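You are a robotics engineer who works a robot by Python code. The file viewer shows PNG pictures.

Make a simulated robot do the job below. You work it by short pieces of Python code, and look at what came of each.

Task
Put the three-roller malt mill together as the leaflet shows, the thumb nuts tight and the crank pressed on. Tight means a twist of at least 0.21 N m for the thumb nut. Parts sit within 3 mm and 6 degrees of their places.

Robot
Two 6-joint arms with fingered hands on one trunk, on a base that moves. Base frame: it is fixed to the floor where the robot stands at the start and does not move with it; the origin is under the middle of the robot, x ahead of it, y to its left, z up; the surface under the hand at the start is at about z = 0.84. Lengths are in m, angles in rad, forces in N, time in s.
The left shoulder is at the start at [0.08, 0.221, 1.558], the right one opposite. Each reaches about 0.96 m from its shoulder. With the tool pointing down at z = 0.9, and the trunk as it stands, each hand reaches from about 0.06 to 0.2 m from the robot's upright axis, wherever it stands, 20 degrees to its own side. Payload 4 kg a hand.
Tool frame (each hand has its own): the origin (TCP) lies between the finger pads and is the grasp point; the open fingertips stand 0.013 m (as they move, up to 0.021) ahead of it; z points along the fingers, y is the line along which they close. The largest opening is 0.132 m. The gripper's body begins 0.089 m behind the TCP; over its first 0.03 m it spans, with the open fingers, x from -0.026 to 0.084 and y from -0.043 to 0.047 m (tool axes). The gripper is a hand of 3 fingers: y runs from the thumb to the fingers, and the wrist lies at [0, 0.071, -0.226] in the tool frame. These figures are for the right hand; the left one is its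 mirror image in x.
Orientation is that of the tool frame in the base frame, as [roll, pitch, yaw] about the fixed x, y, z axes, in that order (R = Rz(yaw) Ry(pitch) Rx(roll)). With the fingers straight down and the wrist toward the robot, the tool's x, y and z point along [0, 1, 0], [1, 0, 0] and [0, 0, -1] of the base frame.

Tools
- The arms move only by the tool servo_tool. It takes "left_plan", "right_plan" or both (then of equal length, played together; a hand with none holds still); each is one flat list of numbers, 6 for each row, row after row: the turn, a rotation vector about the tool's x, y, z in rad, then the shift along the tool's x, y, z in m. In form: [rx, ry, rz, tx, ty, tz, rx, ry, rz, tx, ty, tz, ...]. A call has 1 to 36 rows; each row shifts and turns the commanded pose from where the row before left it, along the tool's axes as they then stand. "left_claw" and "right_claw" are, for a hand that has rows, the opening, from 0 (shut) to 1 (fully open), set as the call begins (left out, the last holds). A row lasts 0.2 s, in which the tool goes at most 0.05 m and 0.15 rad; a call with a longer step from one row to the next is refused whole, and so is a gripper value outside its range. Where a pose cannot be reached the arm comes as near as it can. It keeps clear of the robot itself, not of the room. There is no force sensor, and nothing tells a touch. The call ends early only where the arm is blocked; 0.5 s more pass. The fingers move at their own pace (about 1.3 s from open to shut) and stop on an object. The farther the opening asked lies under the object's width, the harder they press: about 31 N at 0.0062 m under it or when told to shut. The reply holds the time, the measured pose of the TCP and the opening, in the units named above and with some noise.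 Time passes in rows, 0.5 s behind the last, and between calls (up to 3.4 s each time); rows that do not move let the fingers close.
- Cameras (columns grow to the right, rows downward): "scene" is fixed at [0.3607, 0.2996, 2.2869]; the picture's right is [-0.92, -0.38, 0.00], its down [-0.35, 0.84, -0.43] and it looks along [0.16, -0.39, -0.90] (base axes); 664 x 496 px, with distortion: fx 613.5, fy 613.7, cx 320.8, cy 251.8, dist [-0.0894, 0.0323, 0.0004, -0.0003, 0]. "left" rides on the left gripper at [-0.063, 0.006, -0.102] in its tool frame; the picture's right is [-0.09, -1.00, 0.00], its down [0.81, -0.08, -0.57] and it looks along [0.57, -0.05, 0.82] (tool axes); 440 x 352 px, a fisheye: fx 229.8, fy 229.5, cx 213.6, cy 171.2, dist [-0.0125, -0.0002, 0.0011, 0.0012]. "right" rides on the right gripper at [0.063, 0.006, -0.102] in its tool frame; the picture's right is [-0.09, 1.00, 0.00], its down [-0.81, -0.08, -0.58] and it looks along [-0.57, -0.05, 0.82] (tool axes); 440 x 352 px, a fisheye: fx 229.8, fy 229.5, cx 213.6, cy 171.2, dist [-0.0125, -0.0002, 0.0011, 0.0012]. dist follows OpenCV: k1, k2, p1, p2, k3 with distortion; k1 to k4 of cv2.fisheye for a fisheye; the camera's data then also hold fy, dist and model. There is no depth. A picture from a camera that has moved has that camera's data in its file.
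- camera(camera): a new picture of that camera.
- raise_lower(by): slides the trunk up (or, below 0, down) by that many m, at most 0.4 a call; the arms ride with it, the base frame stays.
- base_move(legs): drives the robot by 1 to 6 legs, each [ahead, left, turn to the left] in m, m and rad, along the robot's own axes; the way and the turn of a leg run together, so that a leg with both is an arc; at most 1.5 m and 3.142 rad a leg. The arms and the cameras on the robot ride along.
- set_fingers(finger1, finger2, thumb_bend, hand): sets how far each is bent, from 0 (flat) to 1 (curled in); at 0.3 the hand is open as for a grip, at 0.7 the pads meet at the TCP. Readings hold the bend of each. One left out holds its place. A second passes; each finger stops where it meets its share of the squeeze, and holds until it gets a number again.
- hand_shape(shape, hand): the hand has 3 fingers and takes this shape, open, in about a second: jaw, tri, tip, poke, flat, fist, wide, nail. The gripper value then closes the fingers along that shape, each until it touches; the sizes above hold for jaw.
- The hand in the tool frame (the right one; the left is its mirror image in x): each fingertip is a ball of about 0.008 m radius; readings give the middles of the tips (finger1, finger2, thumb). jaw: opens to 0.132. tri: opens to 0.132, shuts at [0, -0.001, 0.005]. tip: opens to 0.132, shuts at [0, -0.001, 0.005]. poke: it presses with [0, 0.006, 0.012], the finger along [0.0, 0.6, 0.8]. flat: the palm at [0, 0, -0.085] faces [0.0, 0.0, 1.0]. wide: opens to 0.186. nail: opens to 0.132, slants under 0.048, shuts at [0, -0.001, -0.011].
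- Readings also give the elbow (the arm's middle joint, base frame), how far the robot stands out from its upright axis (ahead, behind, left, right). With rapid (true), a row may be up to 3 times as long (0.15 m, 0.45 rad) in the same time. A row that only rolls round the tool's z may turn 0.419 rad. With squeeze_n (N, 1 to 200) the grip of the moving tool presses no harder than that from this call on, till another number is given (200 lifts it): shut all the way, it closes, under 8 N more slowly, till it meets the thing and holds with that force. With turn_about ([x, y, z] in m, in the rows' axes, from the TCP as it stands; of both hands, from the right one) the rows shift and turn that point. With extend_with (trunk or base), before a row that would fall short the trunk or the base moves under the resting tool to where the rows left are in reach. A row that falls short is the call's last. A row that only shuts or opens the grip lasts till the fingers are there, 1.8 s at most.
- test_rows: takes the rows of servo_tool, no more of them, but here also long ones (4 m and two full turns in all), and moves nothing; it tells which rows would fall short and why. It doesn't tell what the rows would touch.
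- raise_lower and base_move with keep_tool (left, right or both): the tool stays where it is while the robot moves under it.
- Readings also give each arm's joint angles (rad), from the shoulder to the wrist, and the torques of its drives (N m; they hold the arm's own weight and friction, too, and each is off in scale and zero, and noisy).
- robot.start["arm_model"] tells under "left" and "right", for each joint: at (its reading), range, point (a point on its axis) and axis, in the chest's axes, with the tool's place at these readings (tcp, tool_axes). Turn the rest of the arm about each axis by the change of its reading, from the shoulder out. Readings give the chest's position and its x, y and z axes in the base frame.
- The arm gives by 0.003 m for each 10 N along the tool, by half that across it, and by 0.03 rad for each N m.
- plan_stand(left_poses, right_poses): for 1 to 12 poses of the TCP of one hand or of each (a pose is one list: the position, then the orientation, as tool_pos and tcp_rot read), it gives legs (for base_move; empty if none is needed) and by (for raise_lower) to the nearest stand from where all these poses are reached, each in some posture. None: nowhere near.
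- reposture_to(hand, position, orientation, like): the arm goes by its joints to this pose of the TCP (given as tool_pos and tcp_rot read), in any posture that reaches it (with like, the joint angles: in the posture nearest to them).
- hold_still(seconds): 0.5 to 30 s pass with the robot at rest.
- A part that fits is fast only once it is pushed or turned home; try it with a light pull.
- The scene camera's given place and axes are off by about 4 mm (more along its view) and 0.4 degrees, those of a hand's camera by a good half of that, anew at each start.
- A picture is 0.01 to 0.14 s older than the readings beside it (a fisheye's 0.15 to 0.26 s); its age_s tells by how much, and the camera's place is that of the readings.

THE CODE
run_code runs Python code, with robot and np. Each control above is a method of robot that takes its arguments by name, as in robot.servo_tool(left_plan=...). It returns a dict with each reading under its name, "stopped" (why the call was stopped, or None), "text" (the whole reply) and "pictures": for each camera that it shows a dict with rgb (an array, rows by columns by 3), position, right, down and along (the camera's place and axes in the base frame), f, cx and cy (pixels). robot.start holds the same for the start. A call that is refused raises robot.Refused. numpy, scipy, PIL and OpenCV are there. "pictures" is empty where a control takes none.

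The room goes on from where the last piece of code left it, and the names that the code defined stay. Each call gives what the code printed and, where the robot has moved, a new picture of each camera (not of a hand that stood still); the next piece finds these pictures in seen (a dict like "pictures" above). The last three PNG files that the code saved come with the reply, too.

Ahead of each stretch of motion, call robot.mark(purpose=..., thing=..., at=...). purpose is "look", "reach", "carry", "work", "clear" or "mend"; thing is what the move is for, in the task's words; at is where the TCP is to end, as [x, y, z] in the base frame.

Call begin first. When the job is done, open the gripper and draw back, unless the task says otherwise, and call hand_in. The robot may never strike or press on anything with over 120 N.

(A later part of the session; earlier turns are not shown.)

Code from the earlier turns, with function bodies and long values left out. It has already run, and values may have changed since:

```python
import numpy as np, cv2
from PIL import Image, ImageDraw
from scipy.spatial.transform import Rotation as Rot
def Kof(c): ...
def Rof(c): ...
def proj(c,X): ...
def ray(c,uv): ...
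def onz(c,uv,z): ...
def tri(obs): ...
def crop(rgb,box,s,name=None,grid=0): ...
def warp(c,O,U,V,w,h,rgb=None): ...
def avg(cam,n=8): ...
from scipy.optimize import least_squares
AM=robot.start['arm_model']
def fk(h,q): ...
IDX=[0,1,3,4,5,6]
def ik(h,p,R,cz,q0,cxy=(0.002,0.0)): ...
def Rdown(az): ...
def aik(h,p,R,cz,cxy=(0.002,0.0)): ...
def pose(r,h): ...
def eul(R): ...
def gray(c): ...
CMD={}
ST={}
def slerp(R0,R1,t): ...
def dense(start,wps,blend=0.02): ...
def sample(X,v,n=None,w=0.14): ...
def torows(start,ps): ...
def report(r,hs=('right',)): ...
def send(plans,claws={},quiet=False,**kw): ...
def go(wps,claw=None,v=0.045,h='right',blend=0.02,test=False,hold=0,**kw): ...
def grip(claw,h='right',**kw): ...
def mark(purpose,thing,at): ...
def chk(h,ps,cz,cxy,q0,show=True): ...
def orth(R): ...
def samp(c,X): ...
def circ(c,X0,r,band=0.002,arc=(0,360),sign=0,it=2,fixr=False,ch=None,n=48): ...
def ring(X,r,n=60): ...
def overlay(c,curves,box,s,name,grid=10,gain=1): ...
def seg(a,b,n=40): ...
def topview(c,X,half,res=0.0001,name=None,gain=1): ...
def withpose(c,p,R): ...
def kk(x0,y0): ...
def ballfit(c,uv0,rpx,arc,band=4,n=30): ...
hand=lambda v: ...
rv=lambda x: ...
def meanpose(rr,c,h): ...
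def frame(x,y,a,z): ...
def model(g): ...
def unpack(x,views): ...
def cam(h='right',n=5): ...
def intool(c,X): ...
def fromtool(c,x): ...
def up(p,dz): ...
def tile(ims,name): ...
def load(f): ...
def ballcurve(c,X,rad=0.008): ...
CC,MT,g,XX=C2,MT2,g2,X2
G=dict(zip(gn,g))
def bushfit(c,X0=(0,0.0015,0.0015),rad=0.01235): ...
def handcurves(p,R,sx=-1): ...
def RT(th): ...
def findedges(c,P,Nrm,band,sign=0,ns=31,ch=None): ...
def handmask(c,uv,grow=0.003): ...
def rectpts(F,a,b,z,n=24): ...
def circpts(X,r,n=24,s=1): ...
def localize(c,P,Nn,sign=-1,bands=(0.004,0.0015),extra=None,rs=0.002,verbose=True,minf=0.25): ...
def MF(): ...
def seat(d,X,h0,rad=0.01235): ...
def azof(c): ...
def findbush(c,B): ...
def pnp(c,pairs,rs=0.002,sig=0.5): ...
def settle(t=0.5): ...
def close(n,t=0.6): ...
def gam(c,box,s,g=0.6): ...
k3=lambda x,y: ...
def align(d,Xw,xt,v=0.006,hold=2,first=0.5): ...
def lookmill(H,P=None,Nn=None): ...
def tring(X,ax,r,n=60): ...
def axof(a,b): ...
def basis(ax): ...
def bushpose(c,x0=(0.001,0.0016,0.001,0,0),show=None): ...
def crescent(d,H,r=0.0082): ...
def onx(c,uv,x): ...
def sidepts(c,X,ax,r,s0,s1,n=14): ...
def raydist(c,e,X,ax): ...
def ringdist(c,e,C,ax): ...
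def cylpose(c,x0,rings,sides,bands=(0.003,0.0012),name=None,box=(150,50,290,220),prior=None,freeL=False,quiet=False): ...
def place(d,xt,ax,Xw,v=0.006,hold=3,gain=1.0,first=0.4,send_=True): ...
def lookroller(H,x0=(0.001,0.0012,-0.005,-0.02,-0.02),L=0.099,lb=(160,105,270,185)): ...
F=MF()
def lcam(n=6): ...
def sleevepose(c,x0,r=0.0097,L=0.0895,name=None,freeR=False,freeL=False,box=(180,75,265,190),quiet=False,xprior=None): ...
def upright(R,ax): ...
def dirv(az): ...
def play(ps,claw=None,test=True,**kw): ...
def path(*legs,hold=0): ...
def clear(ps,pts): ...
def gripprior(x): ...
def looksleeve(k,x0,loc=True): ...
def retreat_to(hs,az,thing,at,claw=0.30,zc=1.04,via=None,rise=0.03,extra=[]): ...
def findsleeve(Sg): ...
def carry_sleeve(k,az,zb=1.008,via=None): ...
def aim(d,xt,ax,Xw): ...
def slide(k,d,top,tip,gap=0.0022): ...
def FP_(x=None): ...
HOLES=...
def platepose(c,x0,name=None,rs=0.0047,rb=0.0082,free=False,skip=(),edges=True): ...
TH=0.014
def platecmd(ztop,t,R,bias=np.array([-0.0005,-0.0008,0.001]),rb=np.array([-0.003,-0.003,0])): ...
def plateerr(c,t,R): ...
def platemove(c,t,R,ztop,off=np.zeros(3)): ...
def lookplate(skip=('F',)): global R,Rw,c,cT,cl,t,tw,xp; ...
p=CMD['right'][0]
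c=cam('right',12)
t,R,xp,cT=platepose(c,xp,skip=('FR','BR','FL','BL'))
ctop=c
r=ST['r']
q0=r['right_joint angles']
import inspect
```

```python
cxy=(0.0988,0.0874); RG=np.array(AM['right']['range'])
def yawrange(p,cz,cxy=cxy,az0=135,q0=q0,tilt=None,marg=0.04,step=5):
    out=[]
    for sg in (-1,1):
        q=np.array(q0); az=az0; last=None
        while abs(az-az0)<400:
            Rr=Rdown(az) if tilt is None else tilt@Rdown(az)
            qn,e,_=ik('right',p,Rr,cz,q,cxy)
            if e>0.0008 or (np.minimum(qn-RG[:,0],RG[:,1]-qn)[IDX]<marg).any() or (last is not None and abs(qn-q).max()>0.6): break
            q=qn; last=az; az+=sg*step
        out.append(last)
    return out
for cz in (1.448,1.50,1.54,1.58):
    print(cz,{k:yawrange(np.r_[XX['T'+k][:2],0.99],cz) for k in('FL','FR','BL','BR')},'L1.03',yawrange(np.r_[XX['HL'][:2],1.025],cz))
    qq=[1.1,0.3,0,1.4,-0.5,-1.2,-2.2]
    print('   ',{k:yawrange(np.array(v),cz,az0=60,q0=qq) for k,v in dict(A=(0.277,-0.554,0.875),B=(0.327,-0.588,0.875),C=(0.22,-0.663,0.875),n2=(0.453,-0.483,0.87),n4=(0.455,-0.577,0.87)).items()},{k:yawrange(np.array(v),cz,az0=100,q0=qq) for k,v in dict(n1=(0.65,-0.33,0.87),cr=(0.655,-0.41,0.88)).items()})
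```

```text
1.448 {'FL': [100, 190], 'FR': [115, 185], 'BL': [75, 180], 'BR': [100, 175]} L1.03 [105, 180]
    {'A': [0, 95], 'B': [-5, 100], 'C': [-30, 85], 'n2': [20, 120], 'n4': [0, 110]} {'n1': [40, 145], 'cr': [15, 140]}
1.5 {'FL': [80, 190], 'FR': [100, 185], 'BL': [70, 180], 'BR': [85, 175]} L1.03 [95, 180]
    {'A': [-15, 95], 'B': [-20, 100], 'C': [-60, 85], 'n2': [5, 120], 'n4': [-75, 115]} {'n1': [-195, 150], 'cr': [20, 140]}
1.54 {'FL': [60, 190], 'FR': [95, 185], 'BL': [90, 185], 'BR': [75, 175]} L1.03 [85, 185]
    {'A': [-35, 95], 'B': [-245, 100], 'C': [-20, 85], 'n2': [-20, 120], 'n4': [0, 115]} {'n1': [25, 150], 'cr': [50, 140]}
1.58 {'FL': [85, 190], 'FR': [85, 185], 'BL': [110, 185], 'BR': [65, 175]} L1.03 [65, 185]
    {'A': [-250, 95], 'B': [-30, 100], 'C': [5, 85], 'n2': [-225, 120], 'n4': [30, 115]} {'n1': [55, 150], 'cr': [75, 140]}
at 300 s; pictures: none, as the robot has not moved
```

```python
ql=r['left_joint angles']; pl,Rl=pose(r,'left'); print(ql,AM['left']['range'])
q=np.array(ql)
for cz in (1.448,1.48,1.51,1.54,1.56,1.58):
    q,e,_=ik('left',pl,Rl,cz,q,cxy); print(cz,q.round(2),round(e,4))
# stands that give (nearly) a full turn at each rod
def fullturn(p,cz,cxy,tau=0.0):
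    best=[]
    for az in range(-180,180,10):
        Rr=Rdown(az)@Rot.from_rotvec([-np.radians(tau),0,0]).as_matrix()
        a=aik('right',p,Rr,cz,cxy); best.append((9,9) if a is None else (a['pitch'],a['D']))
    return np.max(best,0)
Rr=Rdown(0)@Rot.from_rotvec([-0.1,0,0]).as_matrix(); print('down in tool',Rr.T@[0,0,-1])
sh=np.array(AM['right']['point'][1])[:2]+cxy
for k in('FL','FR','BL','BR'): print(k,np.linalg.norm(XX['T'+k][:2]-sh))
for cz in (1.54,1.585):
  for tau in (0,2,5):
    print(cz,tau,[(round(dd,3),fullturn(np.r_[sh+[dd,0],0.995],cz,cxy,tau).round(2).tolist()) for dd in np.arange(0.48,0.58,0.01)])
```

```text
[0.222, 0.003, 0.0, 1.67, 1.754, -1.138, 1.571] [[-1.8675, 1.8675], [-1.15192, 2.16421], [0.0, 0.0], [0.03491, 2.56563], [-2.86234, 2.86234], [-2.00713, 2.00713], [-3.00197, 3.00197]]
1.448 [ 0.21  0.01  0.    1.66  1.75 -1.13  1.57] 0.0
1.48 [ 0.21  0.01  0.    1.56  1.8  -1.15  1.47] 0.0
1.51 [ 0.21  0.03  0.    1.46  1.83 -1.17  1.37] 0.0
1.54 [ 0.21  0.05  0.    1.35  1.87 -1.2   1.28] 0.0
1.56 [ 0.21  0.06  0.    1.26  1.89 -1.22  1.21] 0.0
1.58 [ 0.21  0.09  0.    1.17  1.92 -1.24  1.14] 0.0
down in tool [ 0.     -0.0998  0.995 ]
FL 0.5862838077202052
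FR 0.4585288209651845
BL 0.6224630937380595
BR 0.5039645617766948
1.54 0 [(np.float64(0.48), [2.26, 0.64]), (np.float64(0.49), [2.24, 0.65]), (np.float64(0.5), [2.21, 0.65]), (np.float64(0.51), [2.19, 0.66]), (np.float64(0.52), [2.16, 0.67]), (np.float64(0.53), [2.13, 0.68]), (np.float64(0.54), [2.1, 0.69]), (np.float64(0.55), [2.06, 0.7]), (np.float64(0.56), [2.01, 0.71]), (np.float64(0.57), [1.93, 0.72])]
1.54 2 [(np.float64(0.48), [2.24, 0.63]), (np.float64(0.49), [2.22, 0.64]), (np.float64(0.5), [2.2, 0.65]), (np.float64(0.51), [2.18, 0.66]), (np.float64(0.52), [2.16, 0.66]), (np.float64(0.53), [2.13, 0.67]), (np.float64(0.54), [2.1, 0.68]), (np.float64(0.55), [2.06, 0.69]), (np.float64(0.56), [2.02, 0.7]), (np.float64(0.57), [1.97, 0.71])]
1.54 5 [(np.float64(0.48), [2.22, 0.62]), (np.float64(0.49), [2.2, 0.63]), (np.float64(0.5), [2.18, 0.63]), (np.float64(0.51), [2.16, 0.64]), (np.float64(0.52), [2.14, 0.65]), (np.float64(0.53), [2.12, 0.66]), (np.float64(0.54), [2.09, 0.67]), (np.float64(0.55), [2.06, 0.68]), (np.float64(0.56), [2.03, 0.69]), (np.float64(0.57), [1.99, 0.7])]
1.585 0 [(np.float64(0.48), [2.12, 0.66]), (np.float64(0.49), [2.09, 0.67]), (np.float64(0.5), [2.07, 0.68]), (np.float64(0.51), [2.04, 0.69]), (np.float64(0.52), [2.0, 0.69]), (np.float64(0.53), [1.96, 0.7]), (np.float64(0.54), [1.9, 0.71]), (np.float64(0.55), [9.0, 9.0]), (np.float64(0.56), [9.0, 9.0]), (np.float64(0.57), [9.0, 9.0])]
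1.585 2 [(np.float64(0.48), [2.11, 0.65]), (np.float64(0.49), [2.09, 0.66]), (np.float64(0.5), [2.06, 0.67]), (np.float64(0.51), [2.04, 0.68]), (np.float64(0.52), [2.0, 0.69]), (np.float64(0.53), [1.97, 0.7]), (np.float64(0.54), [1.93, 0.7]), (np.float64(0.55), [1.87, 0.71]), (np.float64(0.56), [9.0, 9.0]), (np.float64(0.57), [9.0, 9.0])]
1.585 5 [(np.float64(0.48), [2.09, 0.64]), (np.float64(0.49), [2.07, 0.65]), (np.float64(0.5), [2.05, 0.66]), (np.float64(0.51), [2.02, 0.67]), (np.float64(0.52), [2.0, 0.67]), (np.float64(0.53), [1.97, 0.68]), (np.float64(0.54), [1.94, 0.69]), (np.float64(0.55), [1.9, 0.7]), (np.float64(0.56), [1.84, 0.71]), (np.float64(0.57), [1.76, 0.72])]
at 300 s; pictures: none, as the robot has not moved
```

```python
def chest(n=6):
    return np.array(ST['r']['chest position'])
c0=np.array(ST['r']['chest position'])
r=robot.raise_lower(by=0.075,keep_tool='left'); ST['r']=r; print(r['stopped'],r['chest position'],r['trunk travel left (down, up)'],pose(r,'right')[0],pose(r,'left')[0])
CMD['right']=(up(CMD['right'][0],0.075),CMD['right'][1])
BA,BB,BC=np.array([0.277,-0.554,0.8733]),np.array([0.327,-0.588,0.8733]),np.array([0.220,-0.663,0.8733])
mark('reach','bush',BB)
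ST['r']=robot.hand_shape(shape='jaw',hand='right'); report(ST['r'])
c=cam('right',12); print('read-cmd',((c['tp'][0]-CMD['right'][0])*1000).round(1))
ZT=0.9776
FT=frame(G['mx'],G['my'],G['ma'],ZT)
PT,NT=rectpts(FT,G['pa'],G['pb'],0)
t,R,xp,cT=platepose(c,np.r_[intool(c,FT(0,0,0)),xp[3:]],skip=('FR','BR','FL','BL'),name='a.png'); tw,Rw=plateerr(c,t,R); ctop2=c
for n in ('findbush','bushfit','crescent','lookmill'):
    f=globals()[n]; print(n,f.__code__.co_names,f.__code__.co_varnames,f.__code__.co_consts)
```

```text
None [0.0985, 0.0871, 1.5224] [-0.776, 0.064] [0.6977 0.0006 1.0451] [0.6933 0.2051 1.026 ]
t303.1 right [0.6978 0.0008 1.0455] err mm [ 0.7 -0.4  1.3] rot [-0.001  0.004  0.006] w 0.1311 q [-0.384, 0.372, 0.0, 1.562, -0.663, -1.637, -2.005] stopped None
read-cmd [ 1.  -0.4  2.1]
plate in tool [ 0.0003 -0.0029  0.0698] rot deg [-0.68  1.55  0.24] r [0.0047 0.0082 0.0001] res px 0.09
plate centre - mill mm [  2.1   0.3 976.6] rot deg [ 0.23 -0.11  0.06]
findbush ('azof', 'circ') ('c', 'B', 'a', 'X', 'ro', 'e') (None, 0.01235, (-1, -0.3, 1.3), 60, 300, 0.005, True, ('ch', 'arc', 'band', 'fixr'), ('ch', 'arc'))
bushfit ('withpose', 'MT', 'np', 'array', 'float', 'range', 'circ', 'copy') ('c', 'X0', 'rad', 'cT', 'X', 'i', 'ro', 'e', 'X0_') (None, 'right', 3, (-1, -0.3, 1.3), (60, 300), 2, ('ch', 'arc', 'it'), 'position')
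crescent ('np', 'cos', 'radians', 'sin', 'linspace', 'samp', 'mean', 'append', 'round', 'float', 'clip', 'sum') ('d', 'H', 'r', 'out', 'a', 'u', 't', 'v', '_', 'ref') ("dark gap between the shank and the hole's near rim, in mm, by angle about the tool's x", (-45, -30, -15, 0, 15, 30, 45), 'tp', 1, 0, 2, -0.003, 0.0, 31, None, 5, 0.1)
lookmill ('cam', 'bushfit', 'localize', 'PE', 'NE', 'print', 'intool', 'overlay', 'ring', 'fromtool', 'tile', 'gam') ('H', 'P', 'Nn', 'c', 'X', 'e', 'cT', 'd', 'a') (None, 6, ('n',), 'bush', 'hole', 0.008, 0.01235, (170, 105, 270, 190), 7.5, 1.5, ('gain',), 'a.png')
at 303 s; pictures: scene, right, a.png
```

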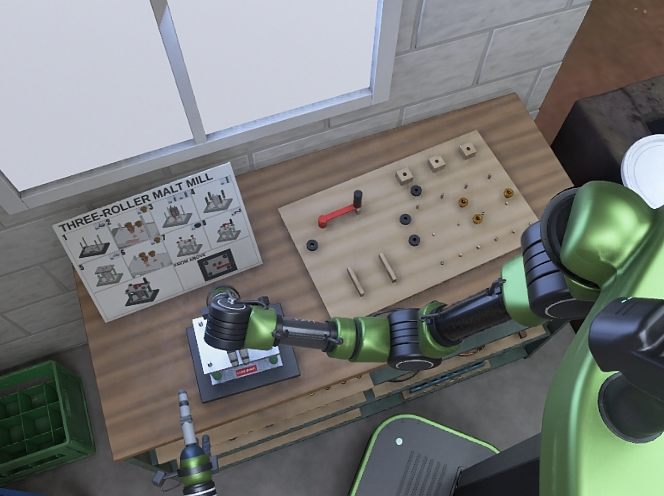

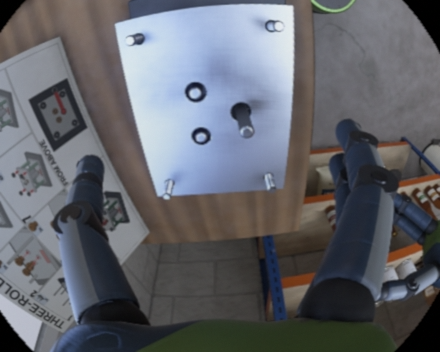

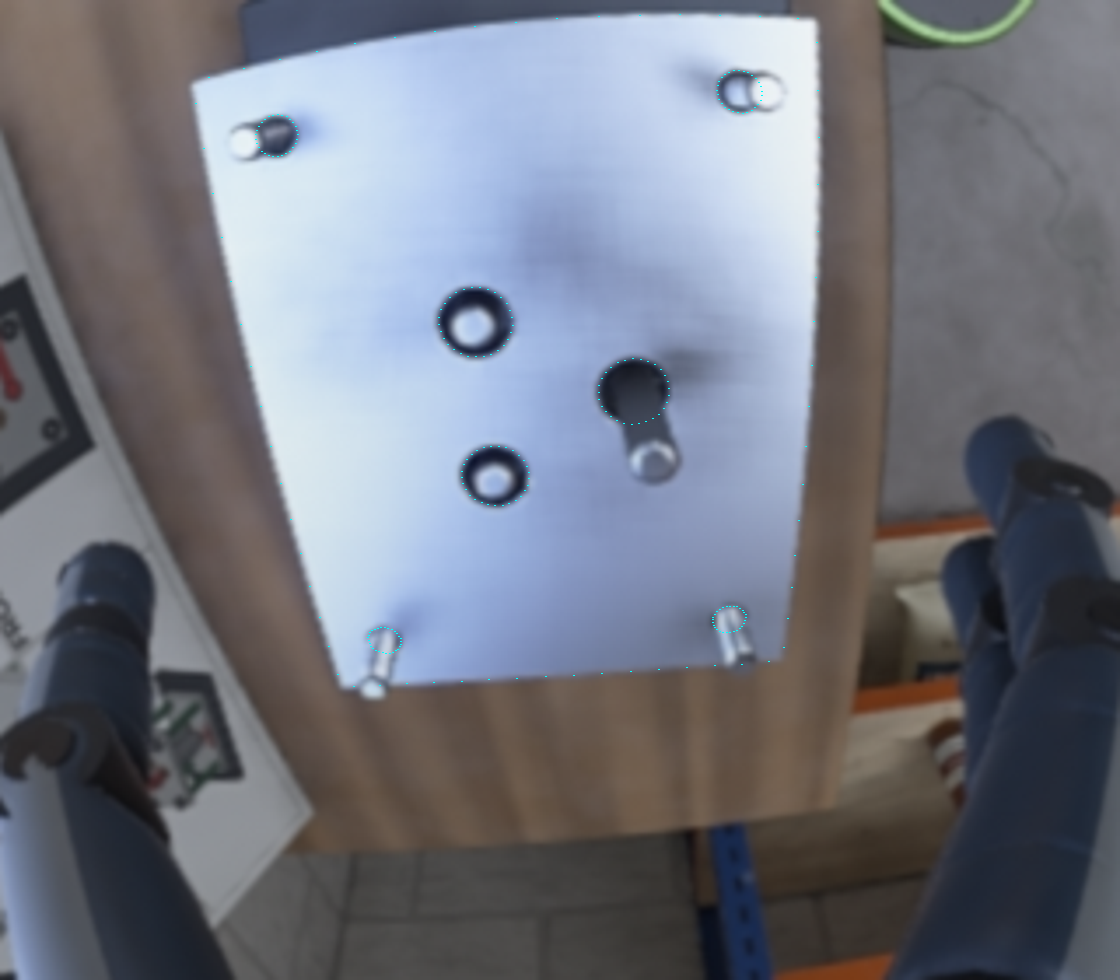

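```python
HT={k:FT(*HOLES[k],0) for k in HOLES}
def toppts(holes='LRF'):
    P=[PT];Nn=[NT]
    for k in holes: a,b=circpts(HT[k],0.0082,24,-1); P.append(a); Nn.append(b)
    return np.concatenate(P),np.concatenate(Nn)
d1=localize(ctop,*toppts('LR'),bands=(0.004,0.0015,0.001)); d2=localize(ctop2,*toppts('LR'),bands=(0.004,0.0015,0.001))
ims=[]; TOPS={}
for k,z,rr in (('L',0.9795,0.0034),('R',0.9795,0.0034),('F',1.0135,0.0034),('FR',0.9974,0.0031),('BR',0.9974,0.0031)):
    row=[]
    for d in (d1,d2):
        X0=np.r_[HT[k][:2],z]; u,v=proj(d,X0).round().astype(int)
        row.append(overlay(d,[ring(X0,rr,24),ring(HT[k],0.0082 if len(k)==1 else 0.0046,40)],(u-18,v-18,u+18,v+18),8,None,0,gain=0.9))
    W_=Image.new('RGB',(288,576)); W_.paste(row[0],(0,0)); W_.paste(row[1],(0,288)); ims.append(W_)
tile(ims,'a.png')
```

```text
localize: n 86 shift mm [-2.1 -1.  -0.1] rot [-0.0021 -0.001  -0.0002] bias px -0.05 res 0.13 true-cmd mm [-1.6 -0.6  3.1] rot [-0.003  0.003  0.004]
localize: n 125 shift mm [-2.  -0.1  0.9] rot [-0.0011  0.0005 -0.0011] bias px 0.08 res 0.13 true-cmd mm [-1.  -0.7  2.9] rot [-0.002  0.004  0.004]
at 303 s; pictures: a.png
```

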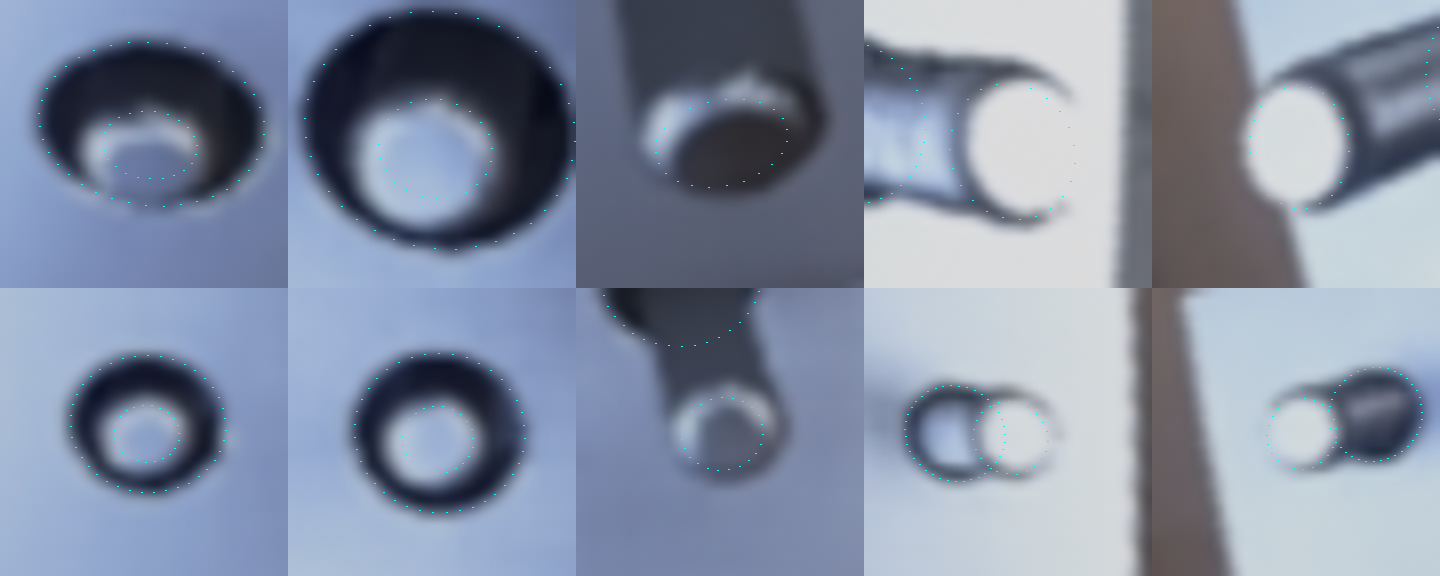

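```python
obs={'L':((145,168),(143,440),0.9795),'R':((422-288,172),(430-288,450),0.9795),'F':((735-576,152),(735-576,440),1.0135)}
for k,(a,b,z) in obs.items():
    X0=np.r_[HT[k][:2],z]; o=[]
    for d,(x_,y_) in ((d1,a),(d2,(b[0],b[1]-288))):
        u,v=proj(d,X0).round().astype(int); o.append((d,[u-18+x_/8-.5,v-18+y_/8-.5]))
    TOPS[k],res=tri(o); print(k,((TOPS[k]-HT[k])*1000).round(1),res)
# bush B first: no pegs close by
azb=75
hs=up(BB,0.018)-np.array([0.001,0,0.001]); p=CMD['right'][0]
W=[(np.array([0.60,-0.13,1.045]),Rdown(118)),(np.r_[hs[:2]+[0.04,0.06],0.96],Rdown(azb+4)),(up(hs,0.03),Rdown(azb)),(hs,Rdown(azb))]
play(path((W,0.045,0.02),hold=3),0.30,squeeze_n=7)
c=cam('right',6); X=findbush(c,BB); print(X)
X=X[0] if isinstance(X,tuple) else X
print(intool(c,X)); overlay(c,[ring(X,0.01235)],(120,60,320,220),5,'a.png',0)
```

```text
L [-0.9 -0.6  5.3] [array([-0.2, -0. ]), array([0.1, 0. ])]
R [ 0.7 -0.2  3.8] [array([-0., -0.]), array([0., 0.])]
F [-0.1  1.1 36. ] [array([ 0.4, -0.1]), array([-0.2,  0.1])]
t308.3 right [ 0.3281 -0.5879  0.8918] err mm [2.1 0.1 1.5] rot [ 0.001 -0.     0.   ] w 0.0404 q [1.15, 0.106, 0.0, 1.471, -0.482, -1.051, -2.335] stopped None
(array([ 0.3283, -0.5861,  0.8733]), np.float64(0.012209183108065172), np.float64(0.04638009814569122))
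[-0.0004  0.0014  0.0191]
at 308 s; pictures: scene, right, a.png
```

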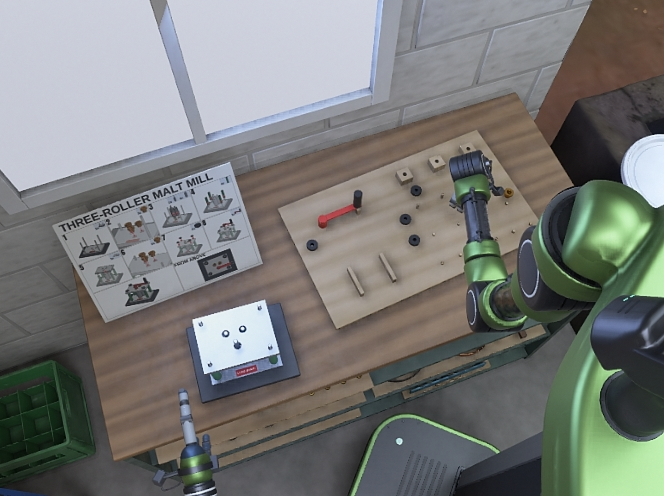

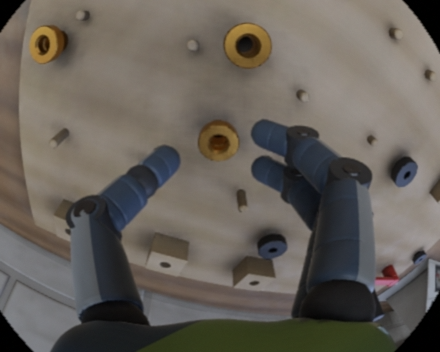

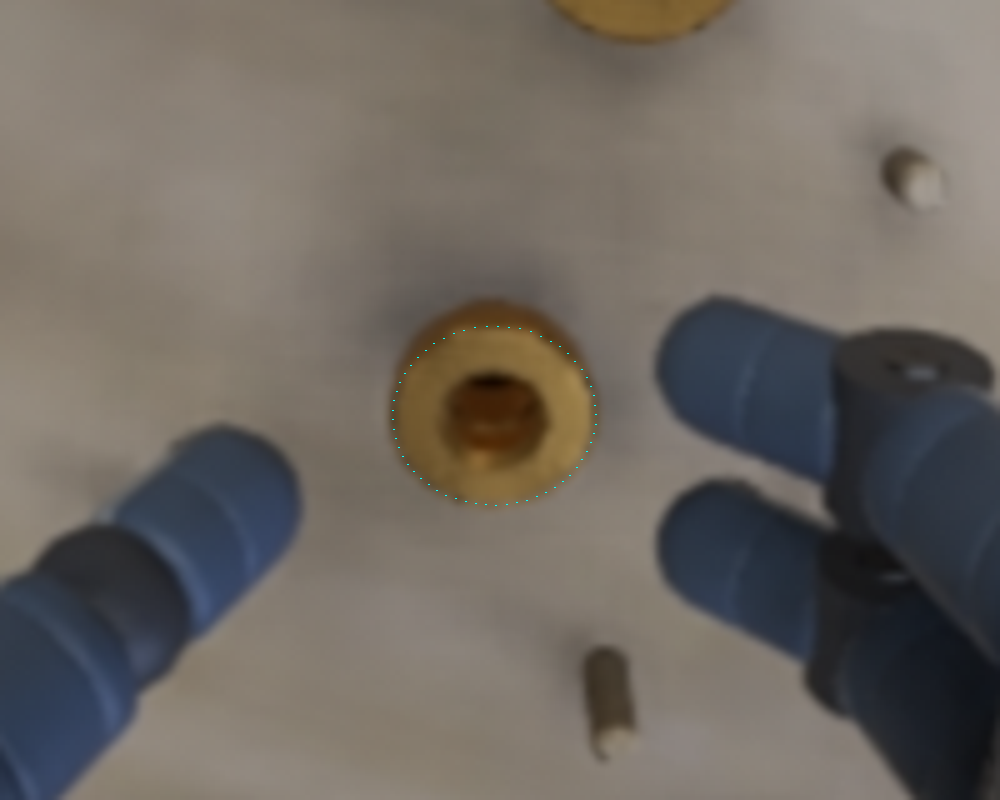

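```python
align(c,X,[0.0002,0.0017,0.0018],v=0.010,hold=2)
c=cam('right',4); print('before closing',bushfit(c)[0])
close(7)
c=cam('right',6); ims=[]; xb=bushpose(c,show=ims); tile(ims+[gam(c,(170,110,290,200),5)],'a.png')
```

```text
move mm [  0.5  -0.4 -17.3]
t309.5 right [ 0.3285 -0.5895  0.8751] err mm [ 2.  -1.1  2.1] rot [0.001 0.002 0.   ] w 0.0404 q [1.15, 0.117, 0.0, 1.408, -0.497, -1.004, -2.307] stopped None
before closing [-0.0006  0.0012  0.0019]
w 0.0186 [[0.0115, 0.0159, 0.0044], [-0.0113, 0.015, 0.0045], [0.0006, -0.0177, 0.0038]]
top [ 0.0014  0.0004 -0.0023] lean deg [0.1 2. ] bottom [0.0015 0.001  0.0162] res 0.07
at 312 s; pictures: scene, right, a.png
```

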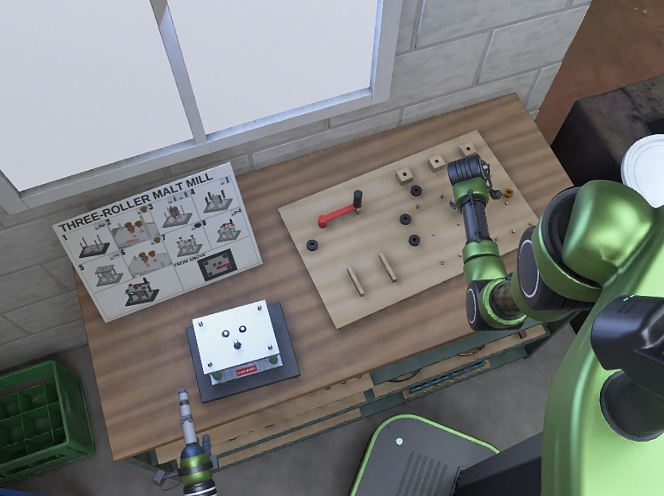

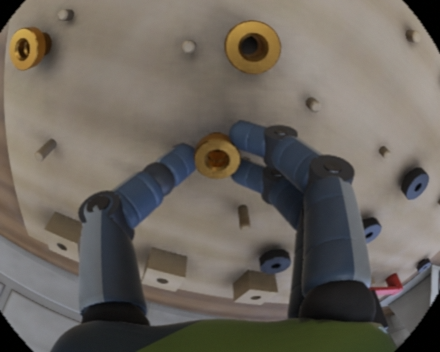

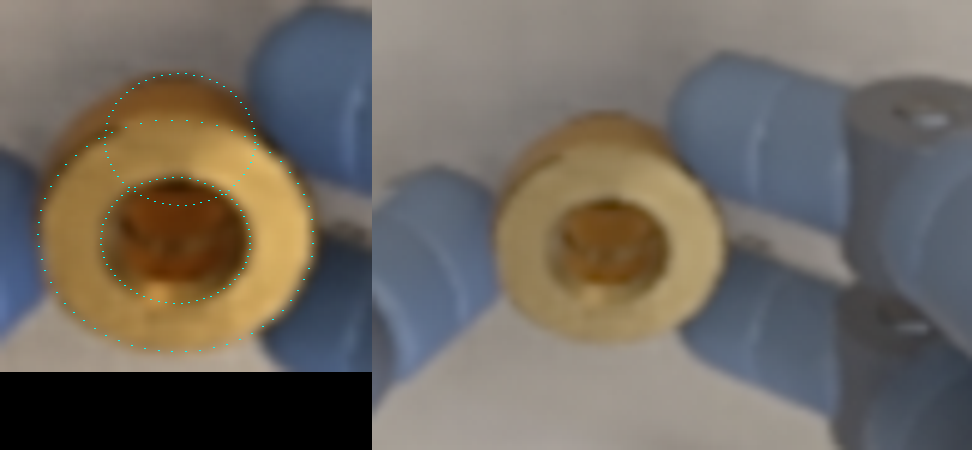

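```python
def lineset():
    P=[];D=[]
    def add(a,b,n=14,s0=0.05,s1=0.95):
        for s in np.linspace(s0,s1,n): P.append(a+(b-a)*s); D.append((b-a)/np.linalg.norm(b-a))
    a,b=G['pa'],G['pb']
    add(FT(-a,-b,0),FT(a,-b,0),24); add(FT(-a,-b,0),FT(-a,b,0),20); add(FT(-a,b,0),FT(a,b,0),12,0.25,0.6); add(FT(a,-b,0),FT(a,b,0),10,0.1,0.8)
    add(FT(a,-b,0),FT(a,-b,-TH),5,0.2,0.8); add(FT(-a,b,0),FT(-a,b,-TH),5,0.2,0.8)
    add(FT(-a,-b,-TH),FT(a,-b,-TH),10,0.62,0.97)
    add(F(-a,-b,0),F(a,-b,0),20); add(F(-a,-b,0),F(-a,b,0),16)
    return np.array(P),np.array(D)
def lfit(c,bands=(0.004,0.002,0.0015),show=None):
    P,D=lineset(); p0=c['position']; R0=Rof(c); x=np.zeros(6)
    mk_=lambda x:withpose(c,p0+x[:3],Rot.from_rotvec(x[3:6]).as_matrix()@R0)
    for band in bands:
        cc=mk_(x); V=P-cc['position']; dist=np.linalg.norm(V,axis=1); Nn=np.cross(V,D); Nn/=np.linalg.norm(Nn,axis=1,keepdims=True)
        e,w=findedges(cc,P,Nn,band); ok=w>0.2*np.percentile(w,70)
        def f(x):
            cc=mk_(x); N_=np.cross(P[ok]-cc['position'],D[ok]); N_/=np.linalg.norm(N_,axis=1,keepdims=True)
            return np.r_[(ray(cc,e[ok])*N_).sum(1)*230/0.3,x[:3]/0.003,x[3:]/0.01]
        s=least_squares(f,x,loss='cauchy',x_scale=[1e-3]*3+[3e-3]*3); x=s.x
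    d=mk_(x); print('left fit',(x[:3]*1000).round(1),x[3:].round(4),'res %.2f'%(np.median(abs(s.fun))*.3),ok.sum())
    if show: overlay(d,[P]+[ring(HT[k],0.0082,30) for k in 'LRF']+[ring(np.r_[HT[k][:2],0.9974],0.003,12) for k in('FL','FR','BL','BR')]+[ring(TOPS['F'],0.0034,12)],(165,85,275,255),8,None,0,gain=1.1).rotate(90,expand=True).save(show)
    return d
cl=lcam(12); dl=lfit(cl,show='a.png')
```

```text
left fit [-1.4 -1.2  2.2] [ 0.0044 -0.0043 -0.0007] res 0.18 112
at 312 s; pictures: a.png
```

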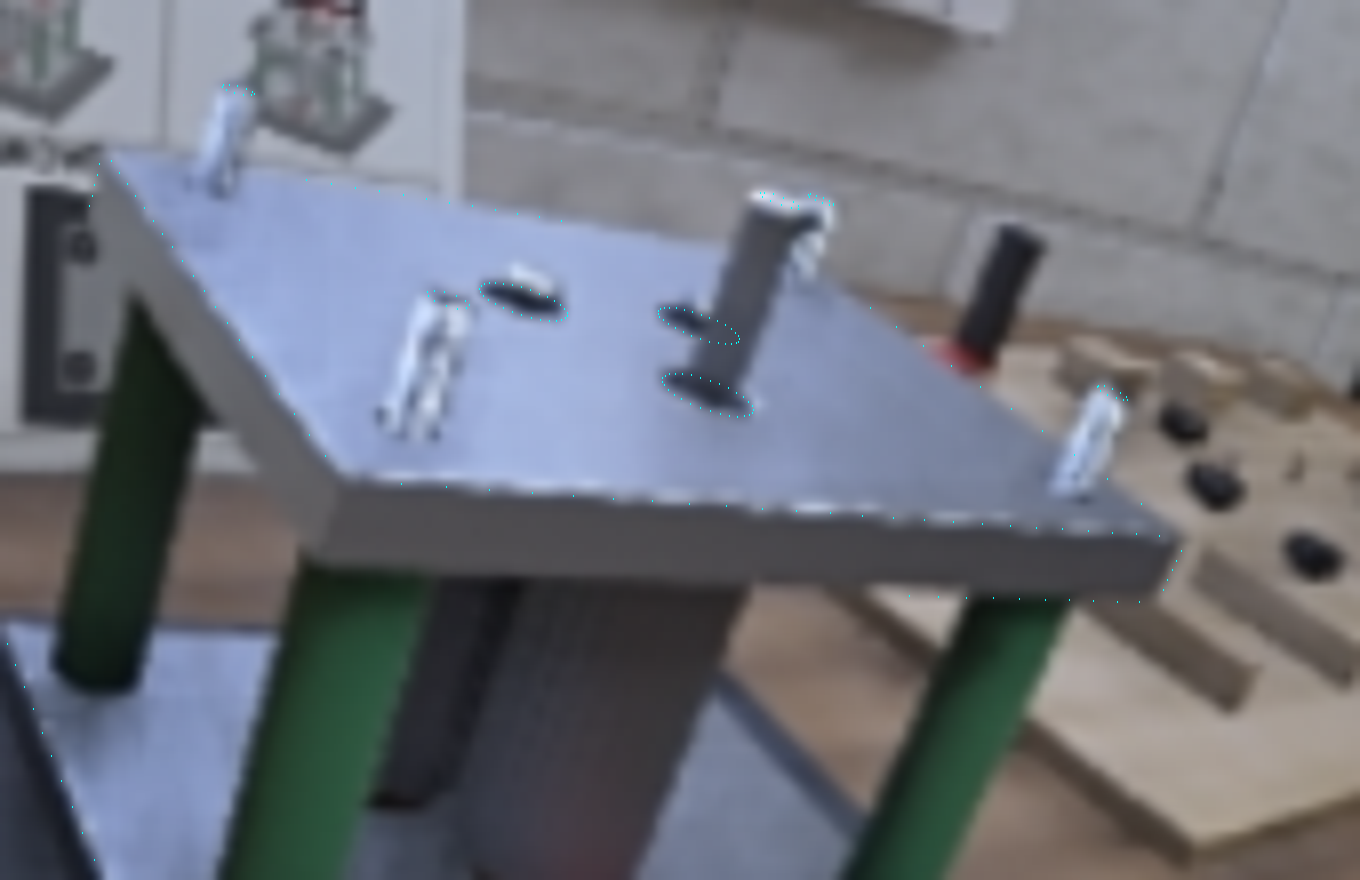

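```python
def carry_small(target,th,zb,xt,lift=0.02,ztrav=1.035,appr=None,v=0.045):
    p0=CMD['right'][0]; Rr=RT(th); ph=np.r_[target[:2],zb]-Rr@np.array(xt)-np.array([-0.0008,-0.0006,0.002])
    u=(ph-p0)*[1,1,0]; L=np.linalg.norm(u); u/=L; zt=max(ztrav,ph[2]+0.012)
    W=[(up(p0,0.06),None),(np.r_[(p0+u*min(0.16,L*0.35))[:2],zt-0.02],slerp(CMD['right'][1],Rr,0.3)),(np.r_[(ph-u*min(0.16,L*0.45))[:2],zt],slerp(CMD['right'][1],Rr,0.9)),(np.r_[(ph-u*0.012)[:2],zt],Rr),(up(ph,0.008),Rr)]
    return path(([(up(p0,lift),None)],0.008,0),(W,v,0.012),([(ph,Rr)],0.008,0),hold=3)
def lookbush(k,x0,holes='LRF'):
    c=cam('right',8); d=localize(c,*toppts(holes),bands=(0.004,0.0015,0.001)); ims=[]
    x=bushpose(d,x0,show=ims); ax=axof(*x[3:]); bot=x[:3]+ax*0.0185+[-0.0007,0,0.001]
    bw=fromtool(d,bot); tw=fromtool(d,x[:3]+[-0.0007,0,0.001])
    print('bottom - hole mm',((bw-HT[k])*1000).round(1),'top - hole',((tw-HT[k])*1000).round(1),'hole in tool',intool(d,HT[k]).round(4))
    ims.append(overlay(d,[ring(HT[k],0.0082,40)],(188,110,250,172),6,None,0,gain=1.2))
    cl=lcam(8); u,v=proj(cl,(bw+tw+HT[k])/3).round().astype(int)
    ims.append(overlay(cl,[ring(HT[k],0.0082,30),ring(bw,0.0076,30),ring(tw,0.0122,40)],(u-26,v-26,u+26,v+26),12,None,0,gain=1.5).rotate(90,expand=True))
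    tile(ims,'a.png'); return d,x,bot,ax
mark('carry','bush',up(HT['R'],0.008))
ps=carry_small(HT['R'],-64,0.9855,[0.0004,0.001,0.0178]); play(ps)
d,xb,bot,ax=lookbush('R',xb,'L')
```

```text
t318.6 right [ 0.6948 -0.0209  1.0018] err mm [1.6 0.5 0.5] rot [ 0.002 -0.    -0.003] w 0.0175 q [-0.305, 0.267, 0.0, 1.585, -0.464, -1.326, -2.403] stopped None
localize: n 58 shift mm [-1.4 -0.   1.3] rot [-0.0053  0.      0.0008] bias px 0.22 res 0.08 true-cmd mm [-0.2 -1.   2.3] rot [-0.004  0.    -0.002]
top [ 0.0007 -0.0001 -0.0017] lean deg [1.8 0.3] bottom [ 0.0013 -0.      0.0168] res 0.12
bottom - hole mm [ 1.5 -1.1  8.2] top - hole [ 1.8 -0.5 26.7] hole in tool [0.0003 0.0018 0.026 ]
at 319 s; pictures: scene, right, a.png
```

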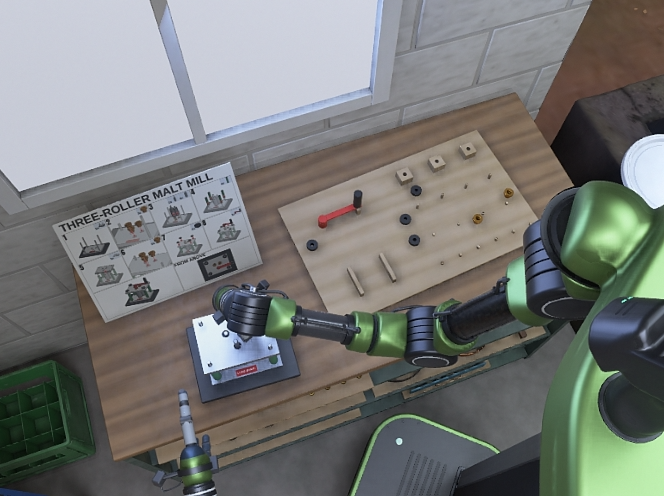

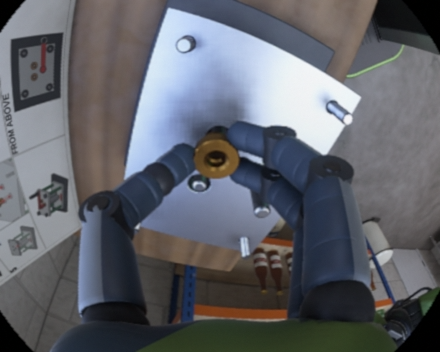

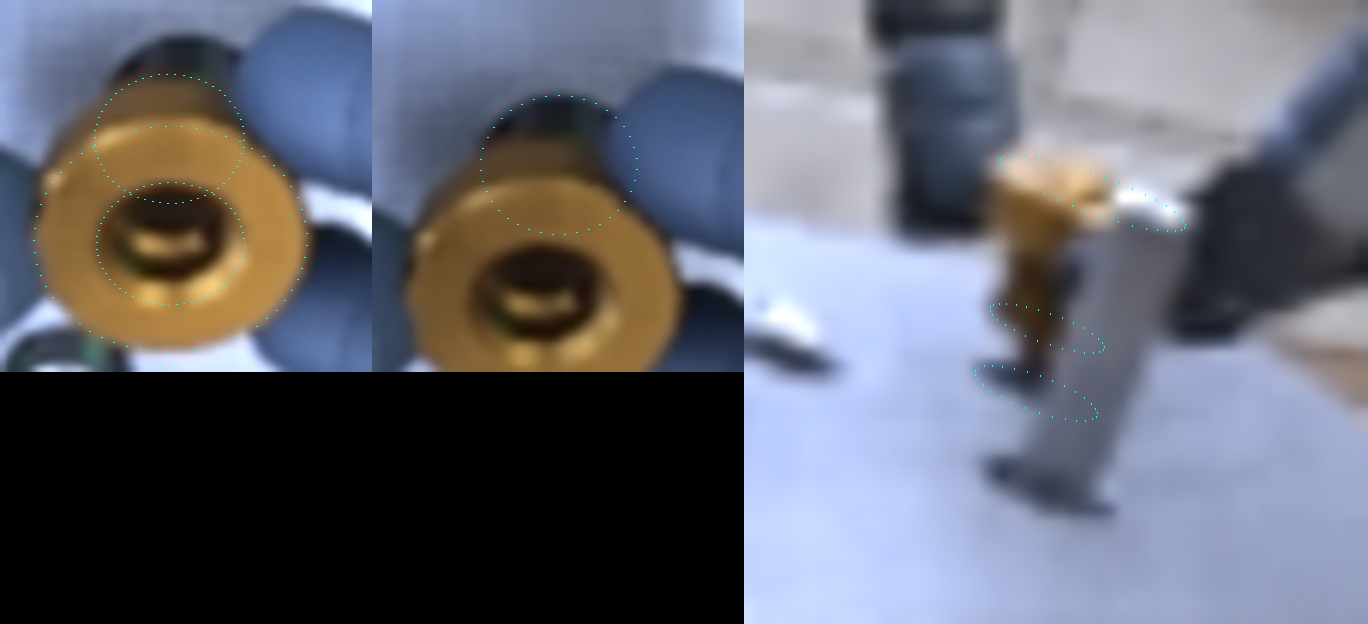

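```python
p1,R1=aim(d,bot,None,HT['R']+[0.0002,-0.0001,0.0052]); p=CMD['right'][0]
play(path(([(np.r_[p1[:2],p[2]-0.001],R1),(p1,R1)],0.003,0.0005),hold=3),test=False)
d,xb,bot,ax=lookbush('R',xb,'L')
```

```text
t319.8 right [ 0.6933 -0.0192  1.0002] err mm [1.4 1.2 1.9] rot [ 0.002 -0.    -0.003] w 0.0176 q [-0.311, 0.264, 0.0, 1.581, -0.466, -1.321, -2.398] stopped None
localize: n 60 shift mm [-2.1 -2.6 -0. ] rot [-0.0006 -0.0002  0.0001] bias px 0.19 res 0.09 true-cmd mm [-0.7 -1.7  2.4] rot [ 0.    -0.    -0.002]
top [ 0.0008  0.     -0.0015] lean deg [0.7 0.4] bottom [0.001  0.0001 0.017 ] res 0.07
bottom - hole mm [-0.3 -0.4  5. ] top - hole [-0.1 -0.3 23.5] hole in tool [-0.0002  0.      0.023 ]
at 320 s; pictures: scene, a.png
```

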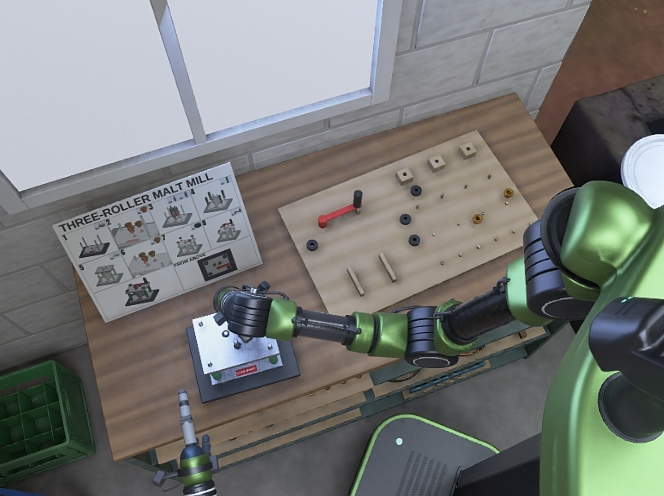

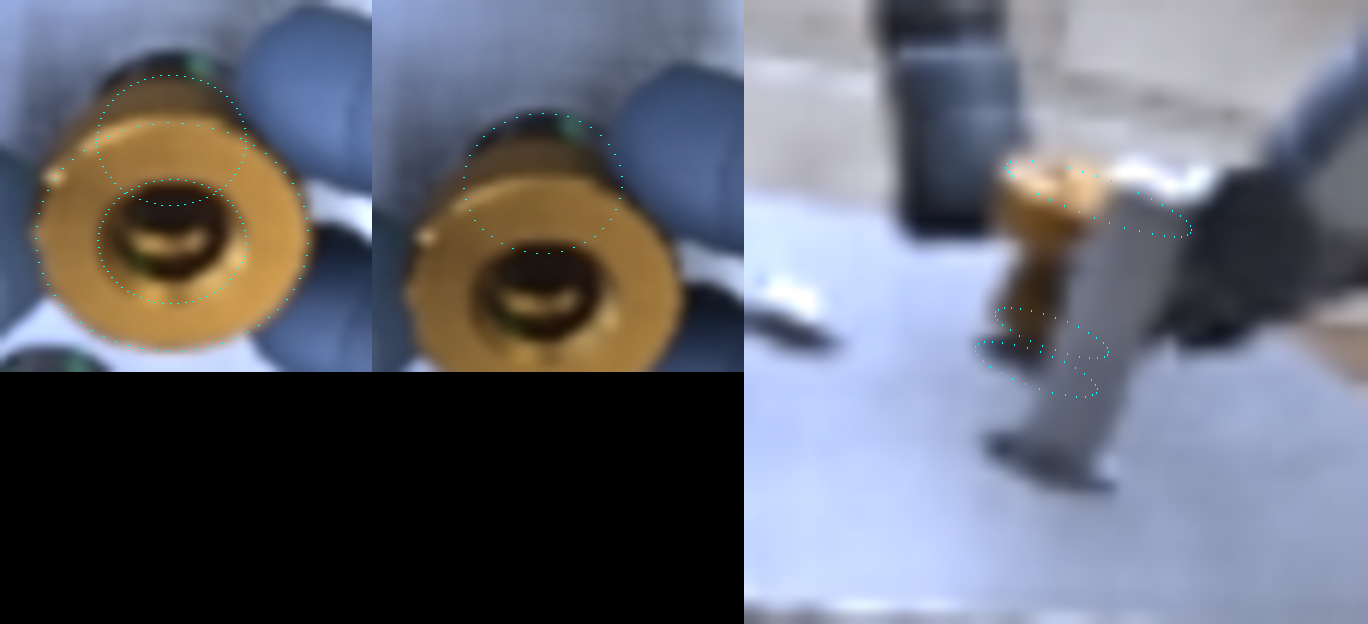

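```python
def step(dx,dy,dz,v=0.003,hold=3):
    p=CMD['right'][0]; dv=np.array([dx,dy,0])/1000
    return play(path(([(p+dv+[0,0,dz*0.15/1000],None),(p+dv+[0,0,dz/1000],None)],v,0),hold=hold),test=False)
step(0.4,0.4,-4.0)
d,xb,bot,ax=lookbush('R',xb,'L')
```

```text
t321.3 right [ 0.6928 -0.0188  0.9959] err mm [0.5 1.2 1.6] rot [ 0.002 -0.    -0.003] w 0.0176 q [-0.312, 0.265, 0.0, 1.569, -0.469, -1.311, -2.389] stopped None
localize: n 61 shift mm [-1.7 -1.1  0.7] rot [-0.0067 -0.0009  0.0004] bias px 0.18 res 0.10 true-cmd mm [-0.5 -0.7  2.6] rot [-0.005 -0.002 -0.002]
top [ 0.0008  0.     -0.0016] lean deg [2.1 0.8] bottom [0.0015 0.0003 0.0169] res 0.08
bottom - hole mm [-0.   0.5  1.4] top - hole [ 0.5  1.1 19.9] hole in tool [0.0012 0.     0.0193]
at 321 s; pictures: scene, right, a.png
```

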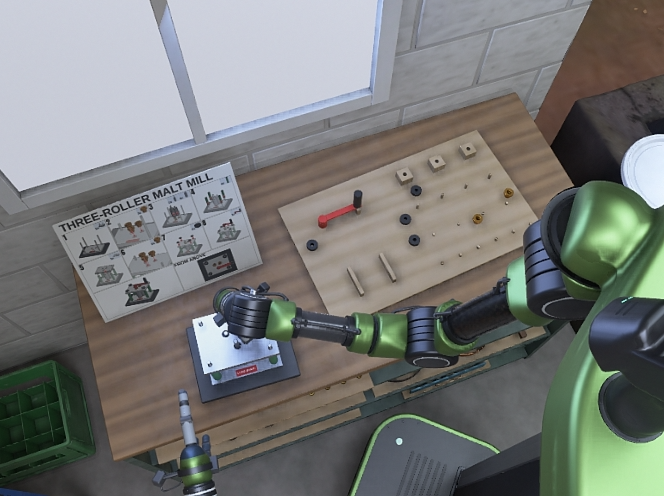

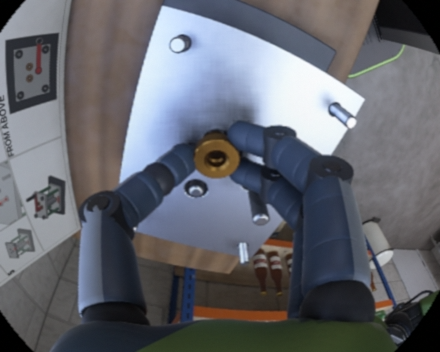

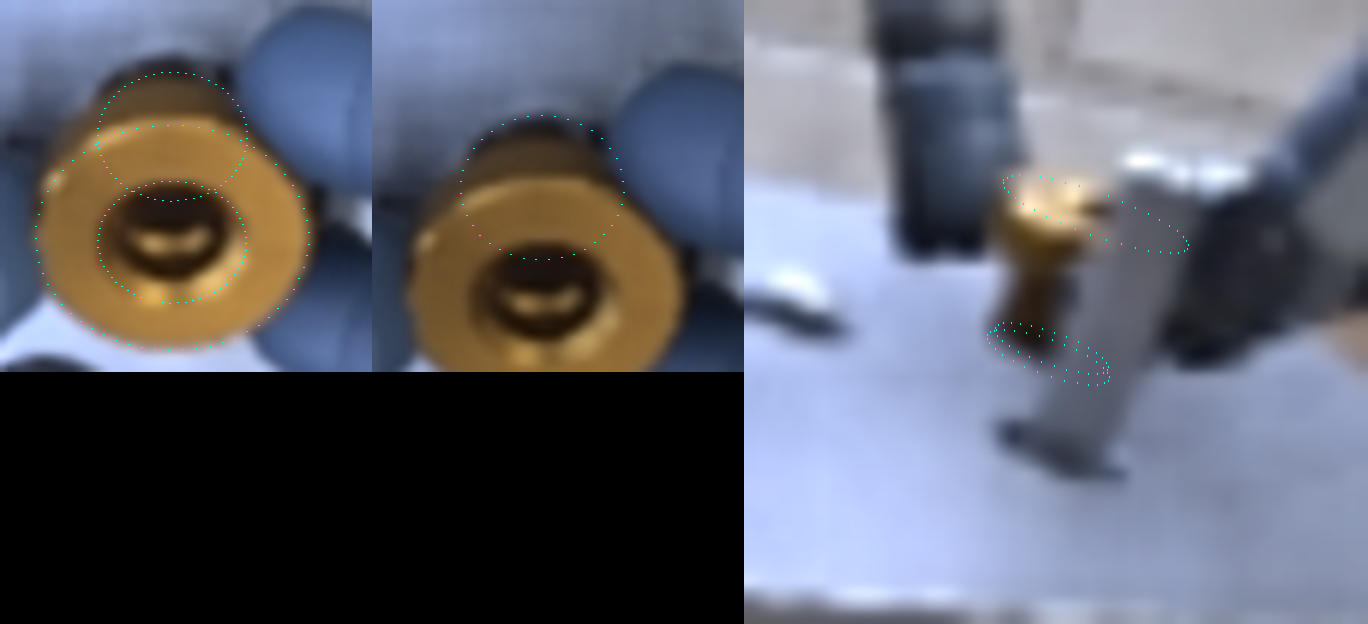

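```python
p=CMD['right'][0]; dv=np.array([-0.0002,-0.0007,0])
play([(p+dv,CMD['right'][1])]*2+[(p+dv+[0,0,-z],CMD['right'][1]) for z in (0.001,0.002,0.003,0.003,0.003,0.003)],test=False)
d,xb,bot,ax=lookbush('R',xb,'L')
```

```text
t323.0 right [ 0.6931 -0.0204  0.9923] err mm [1.  0.3 1. ] rot [ 0.002 -0.    -0.003] w 0.0176 q [-0.311, 0.262, 0.0, 1.562, -0.469, -1.302, -2.386] stopped None
localize: n 65 shift mm [-2.  -1.2  1. ] rot [-0.0056 -0.0005 -0.0003] bias px 0.16 res 0.06 true-cmd mm [-0.3 -0.8  2.1] rot [-0.004 -0.001 -0.003]
top [ 0.0009  0.0001 -0.0015] lean deg [-0.1  0.5] bottom [0.0008 0.0002 0.017 ] res 0.07
bottom - hole mm [ 0.2  0.3 -2.2] top - hole [ 0.3  0.3 16.3] hole in tool [0.0005 0.0003 0.0158]
at 323 s; pictures: scene, right, a.png
```

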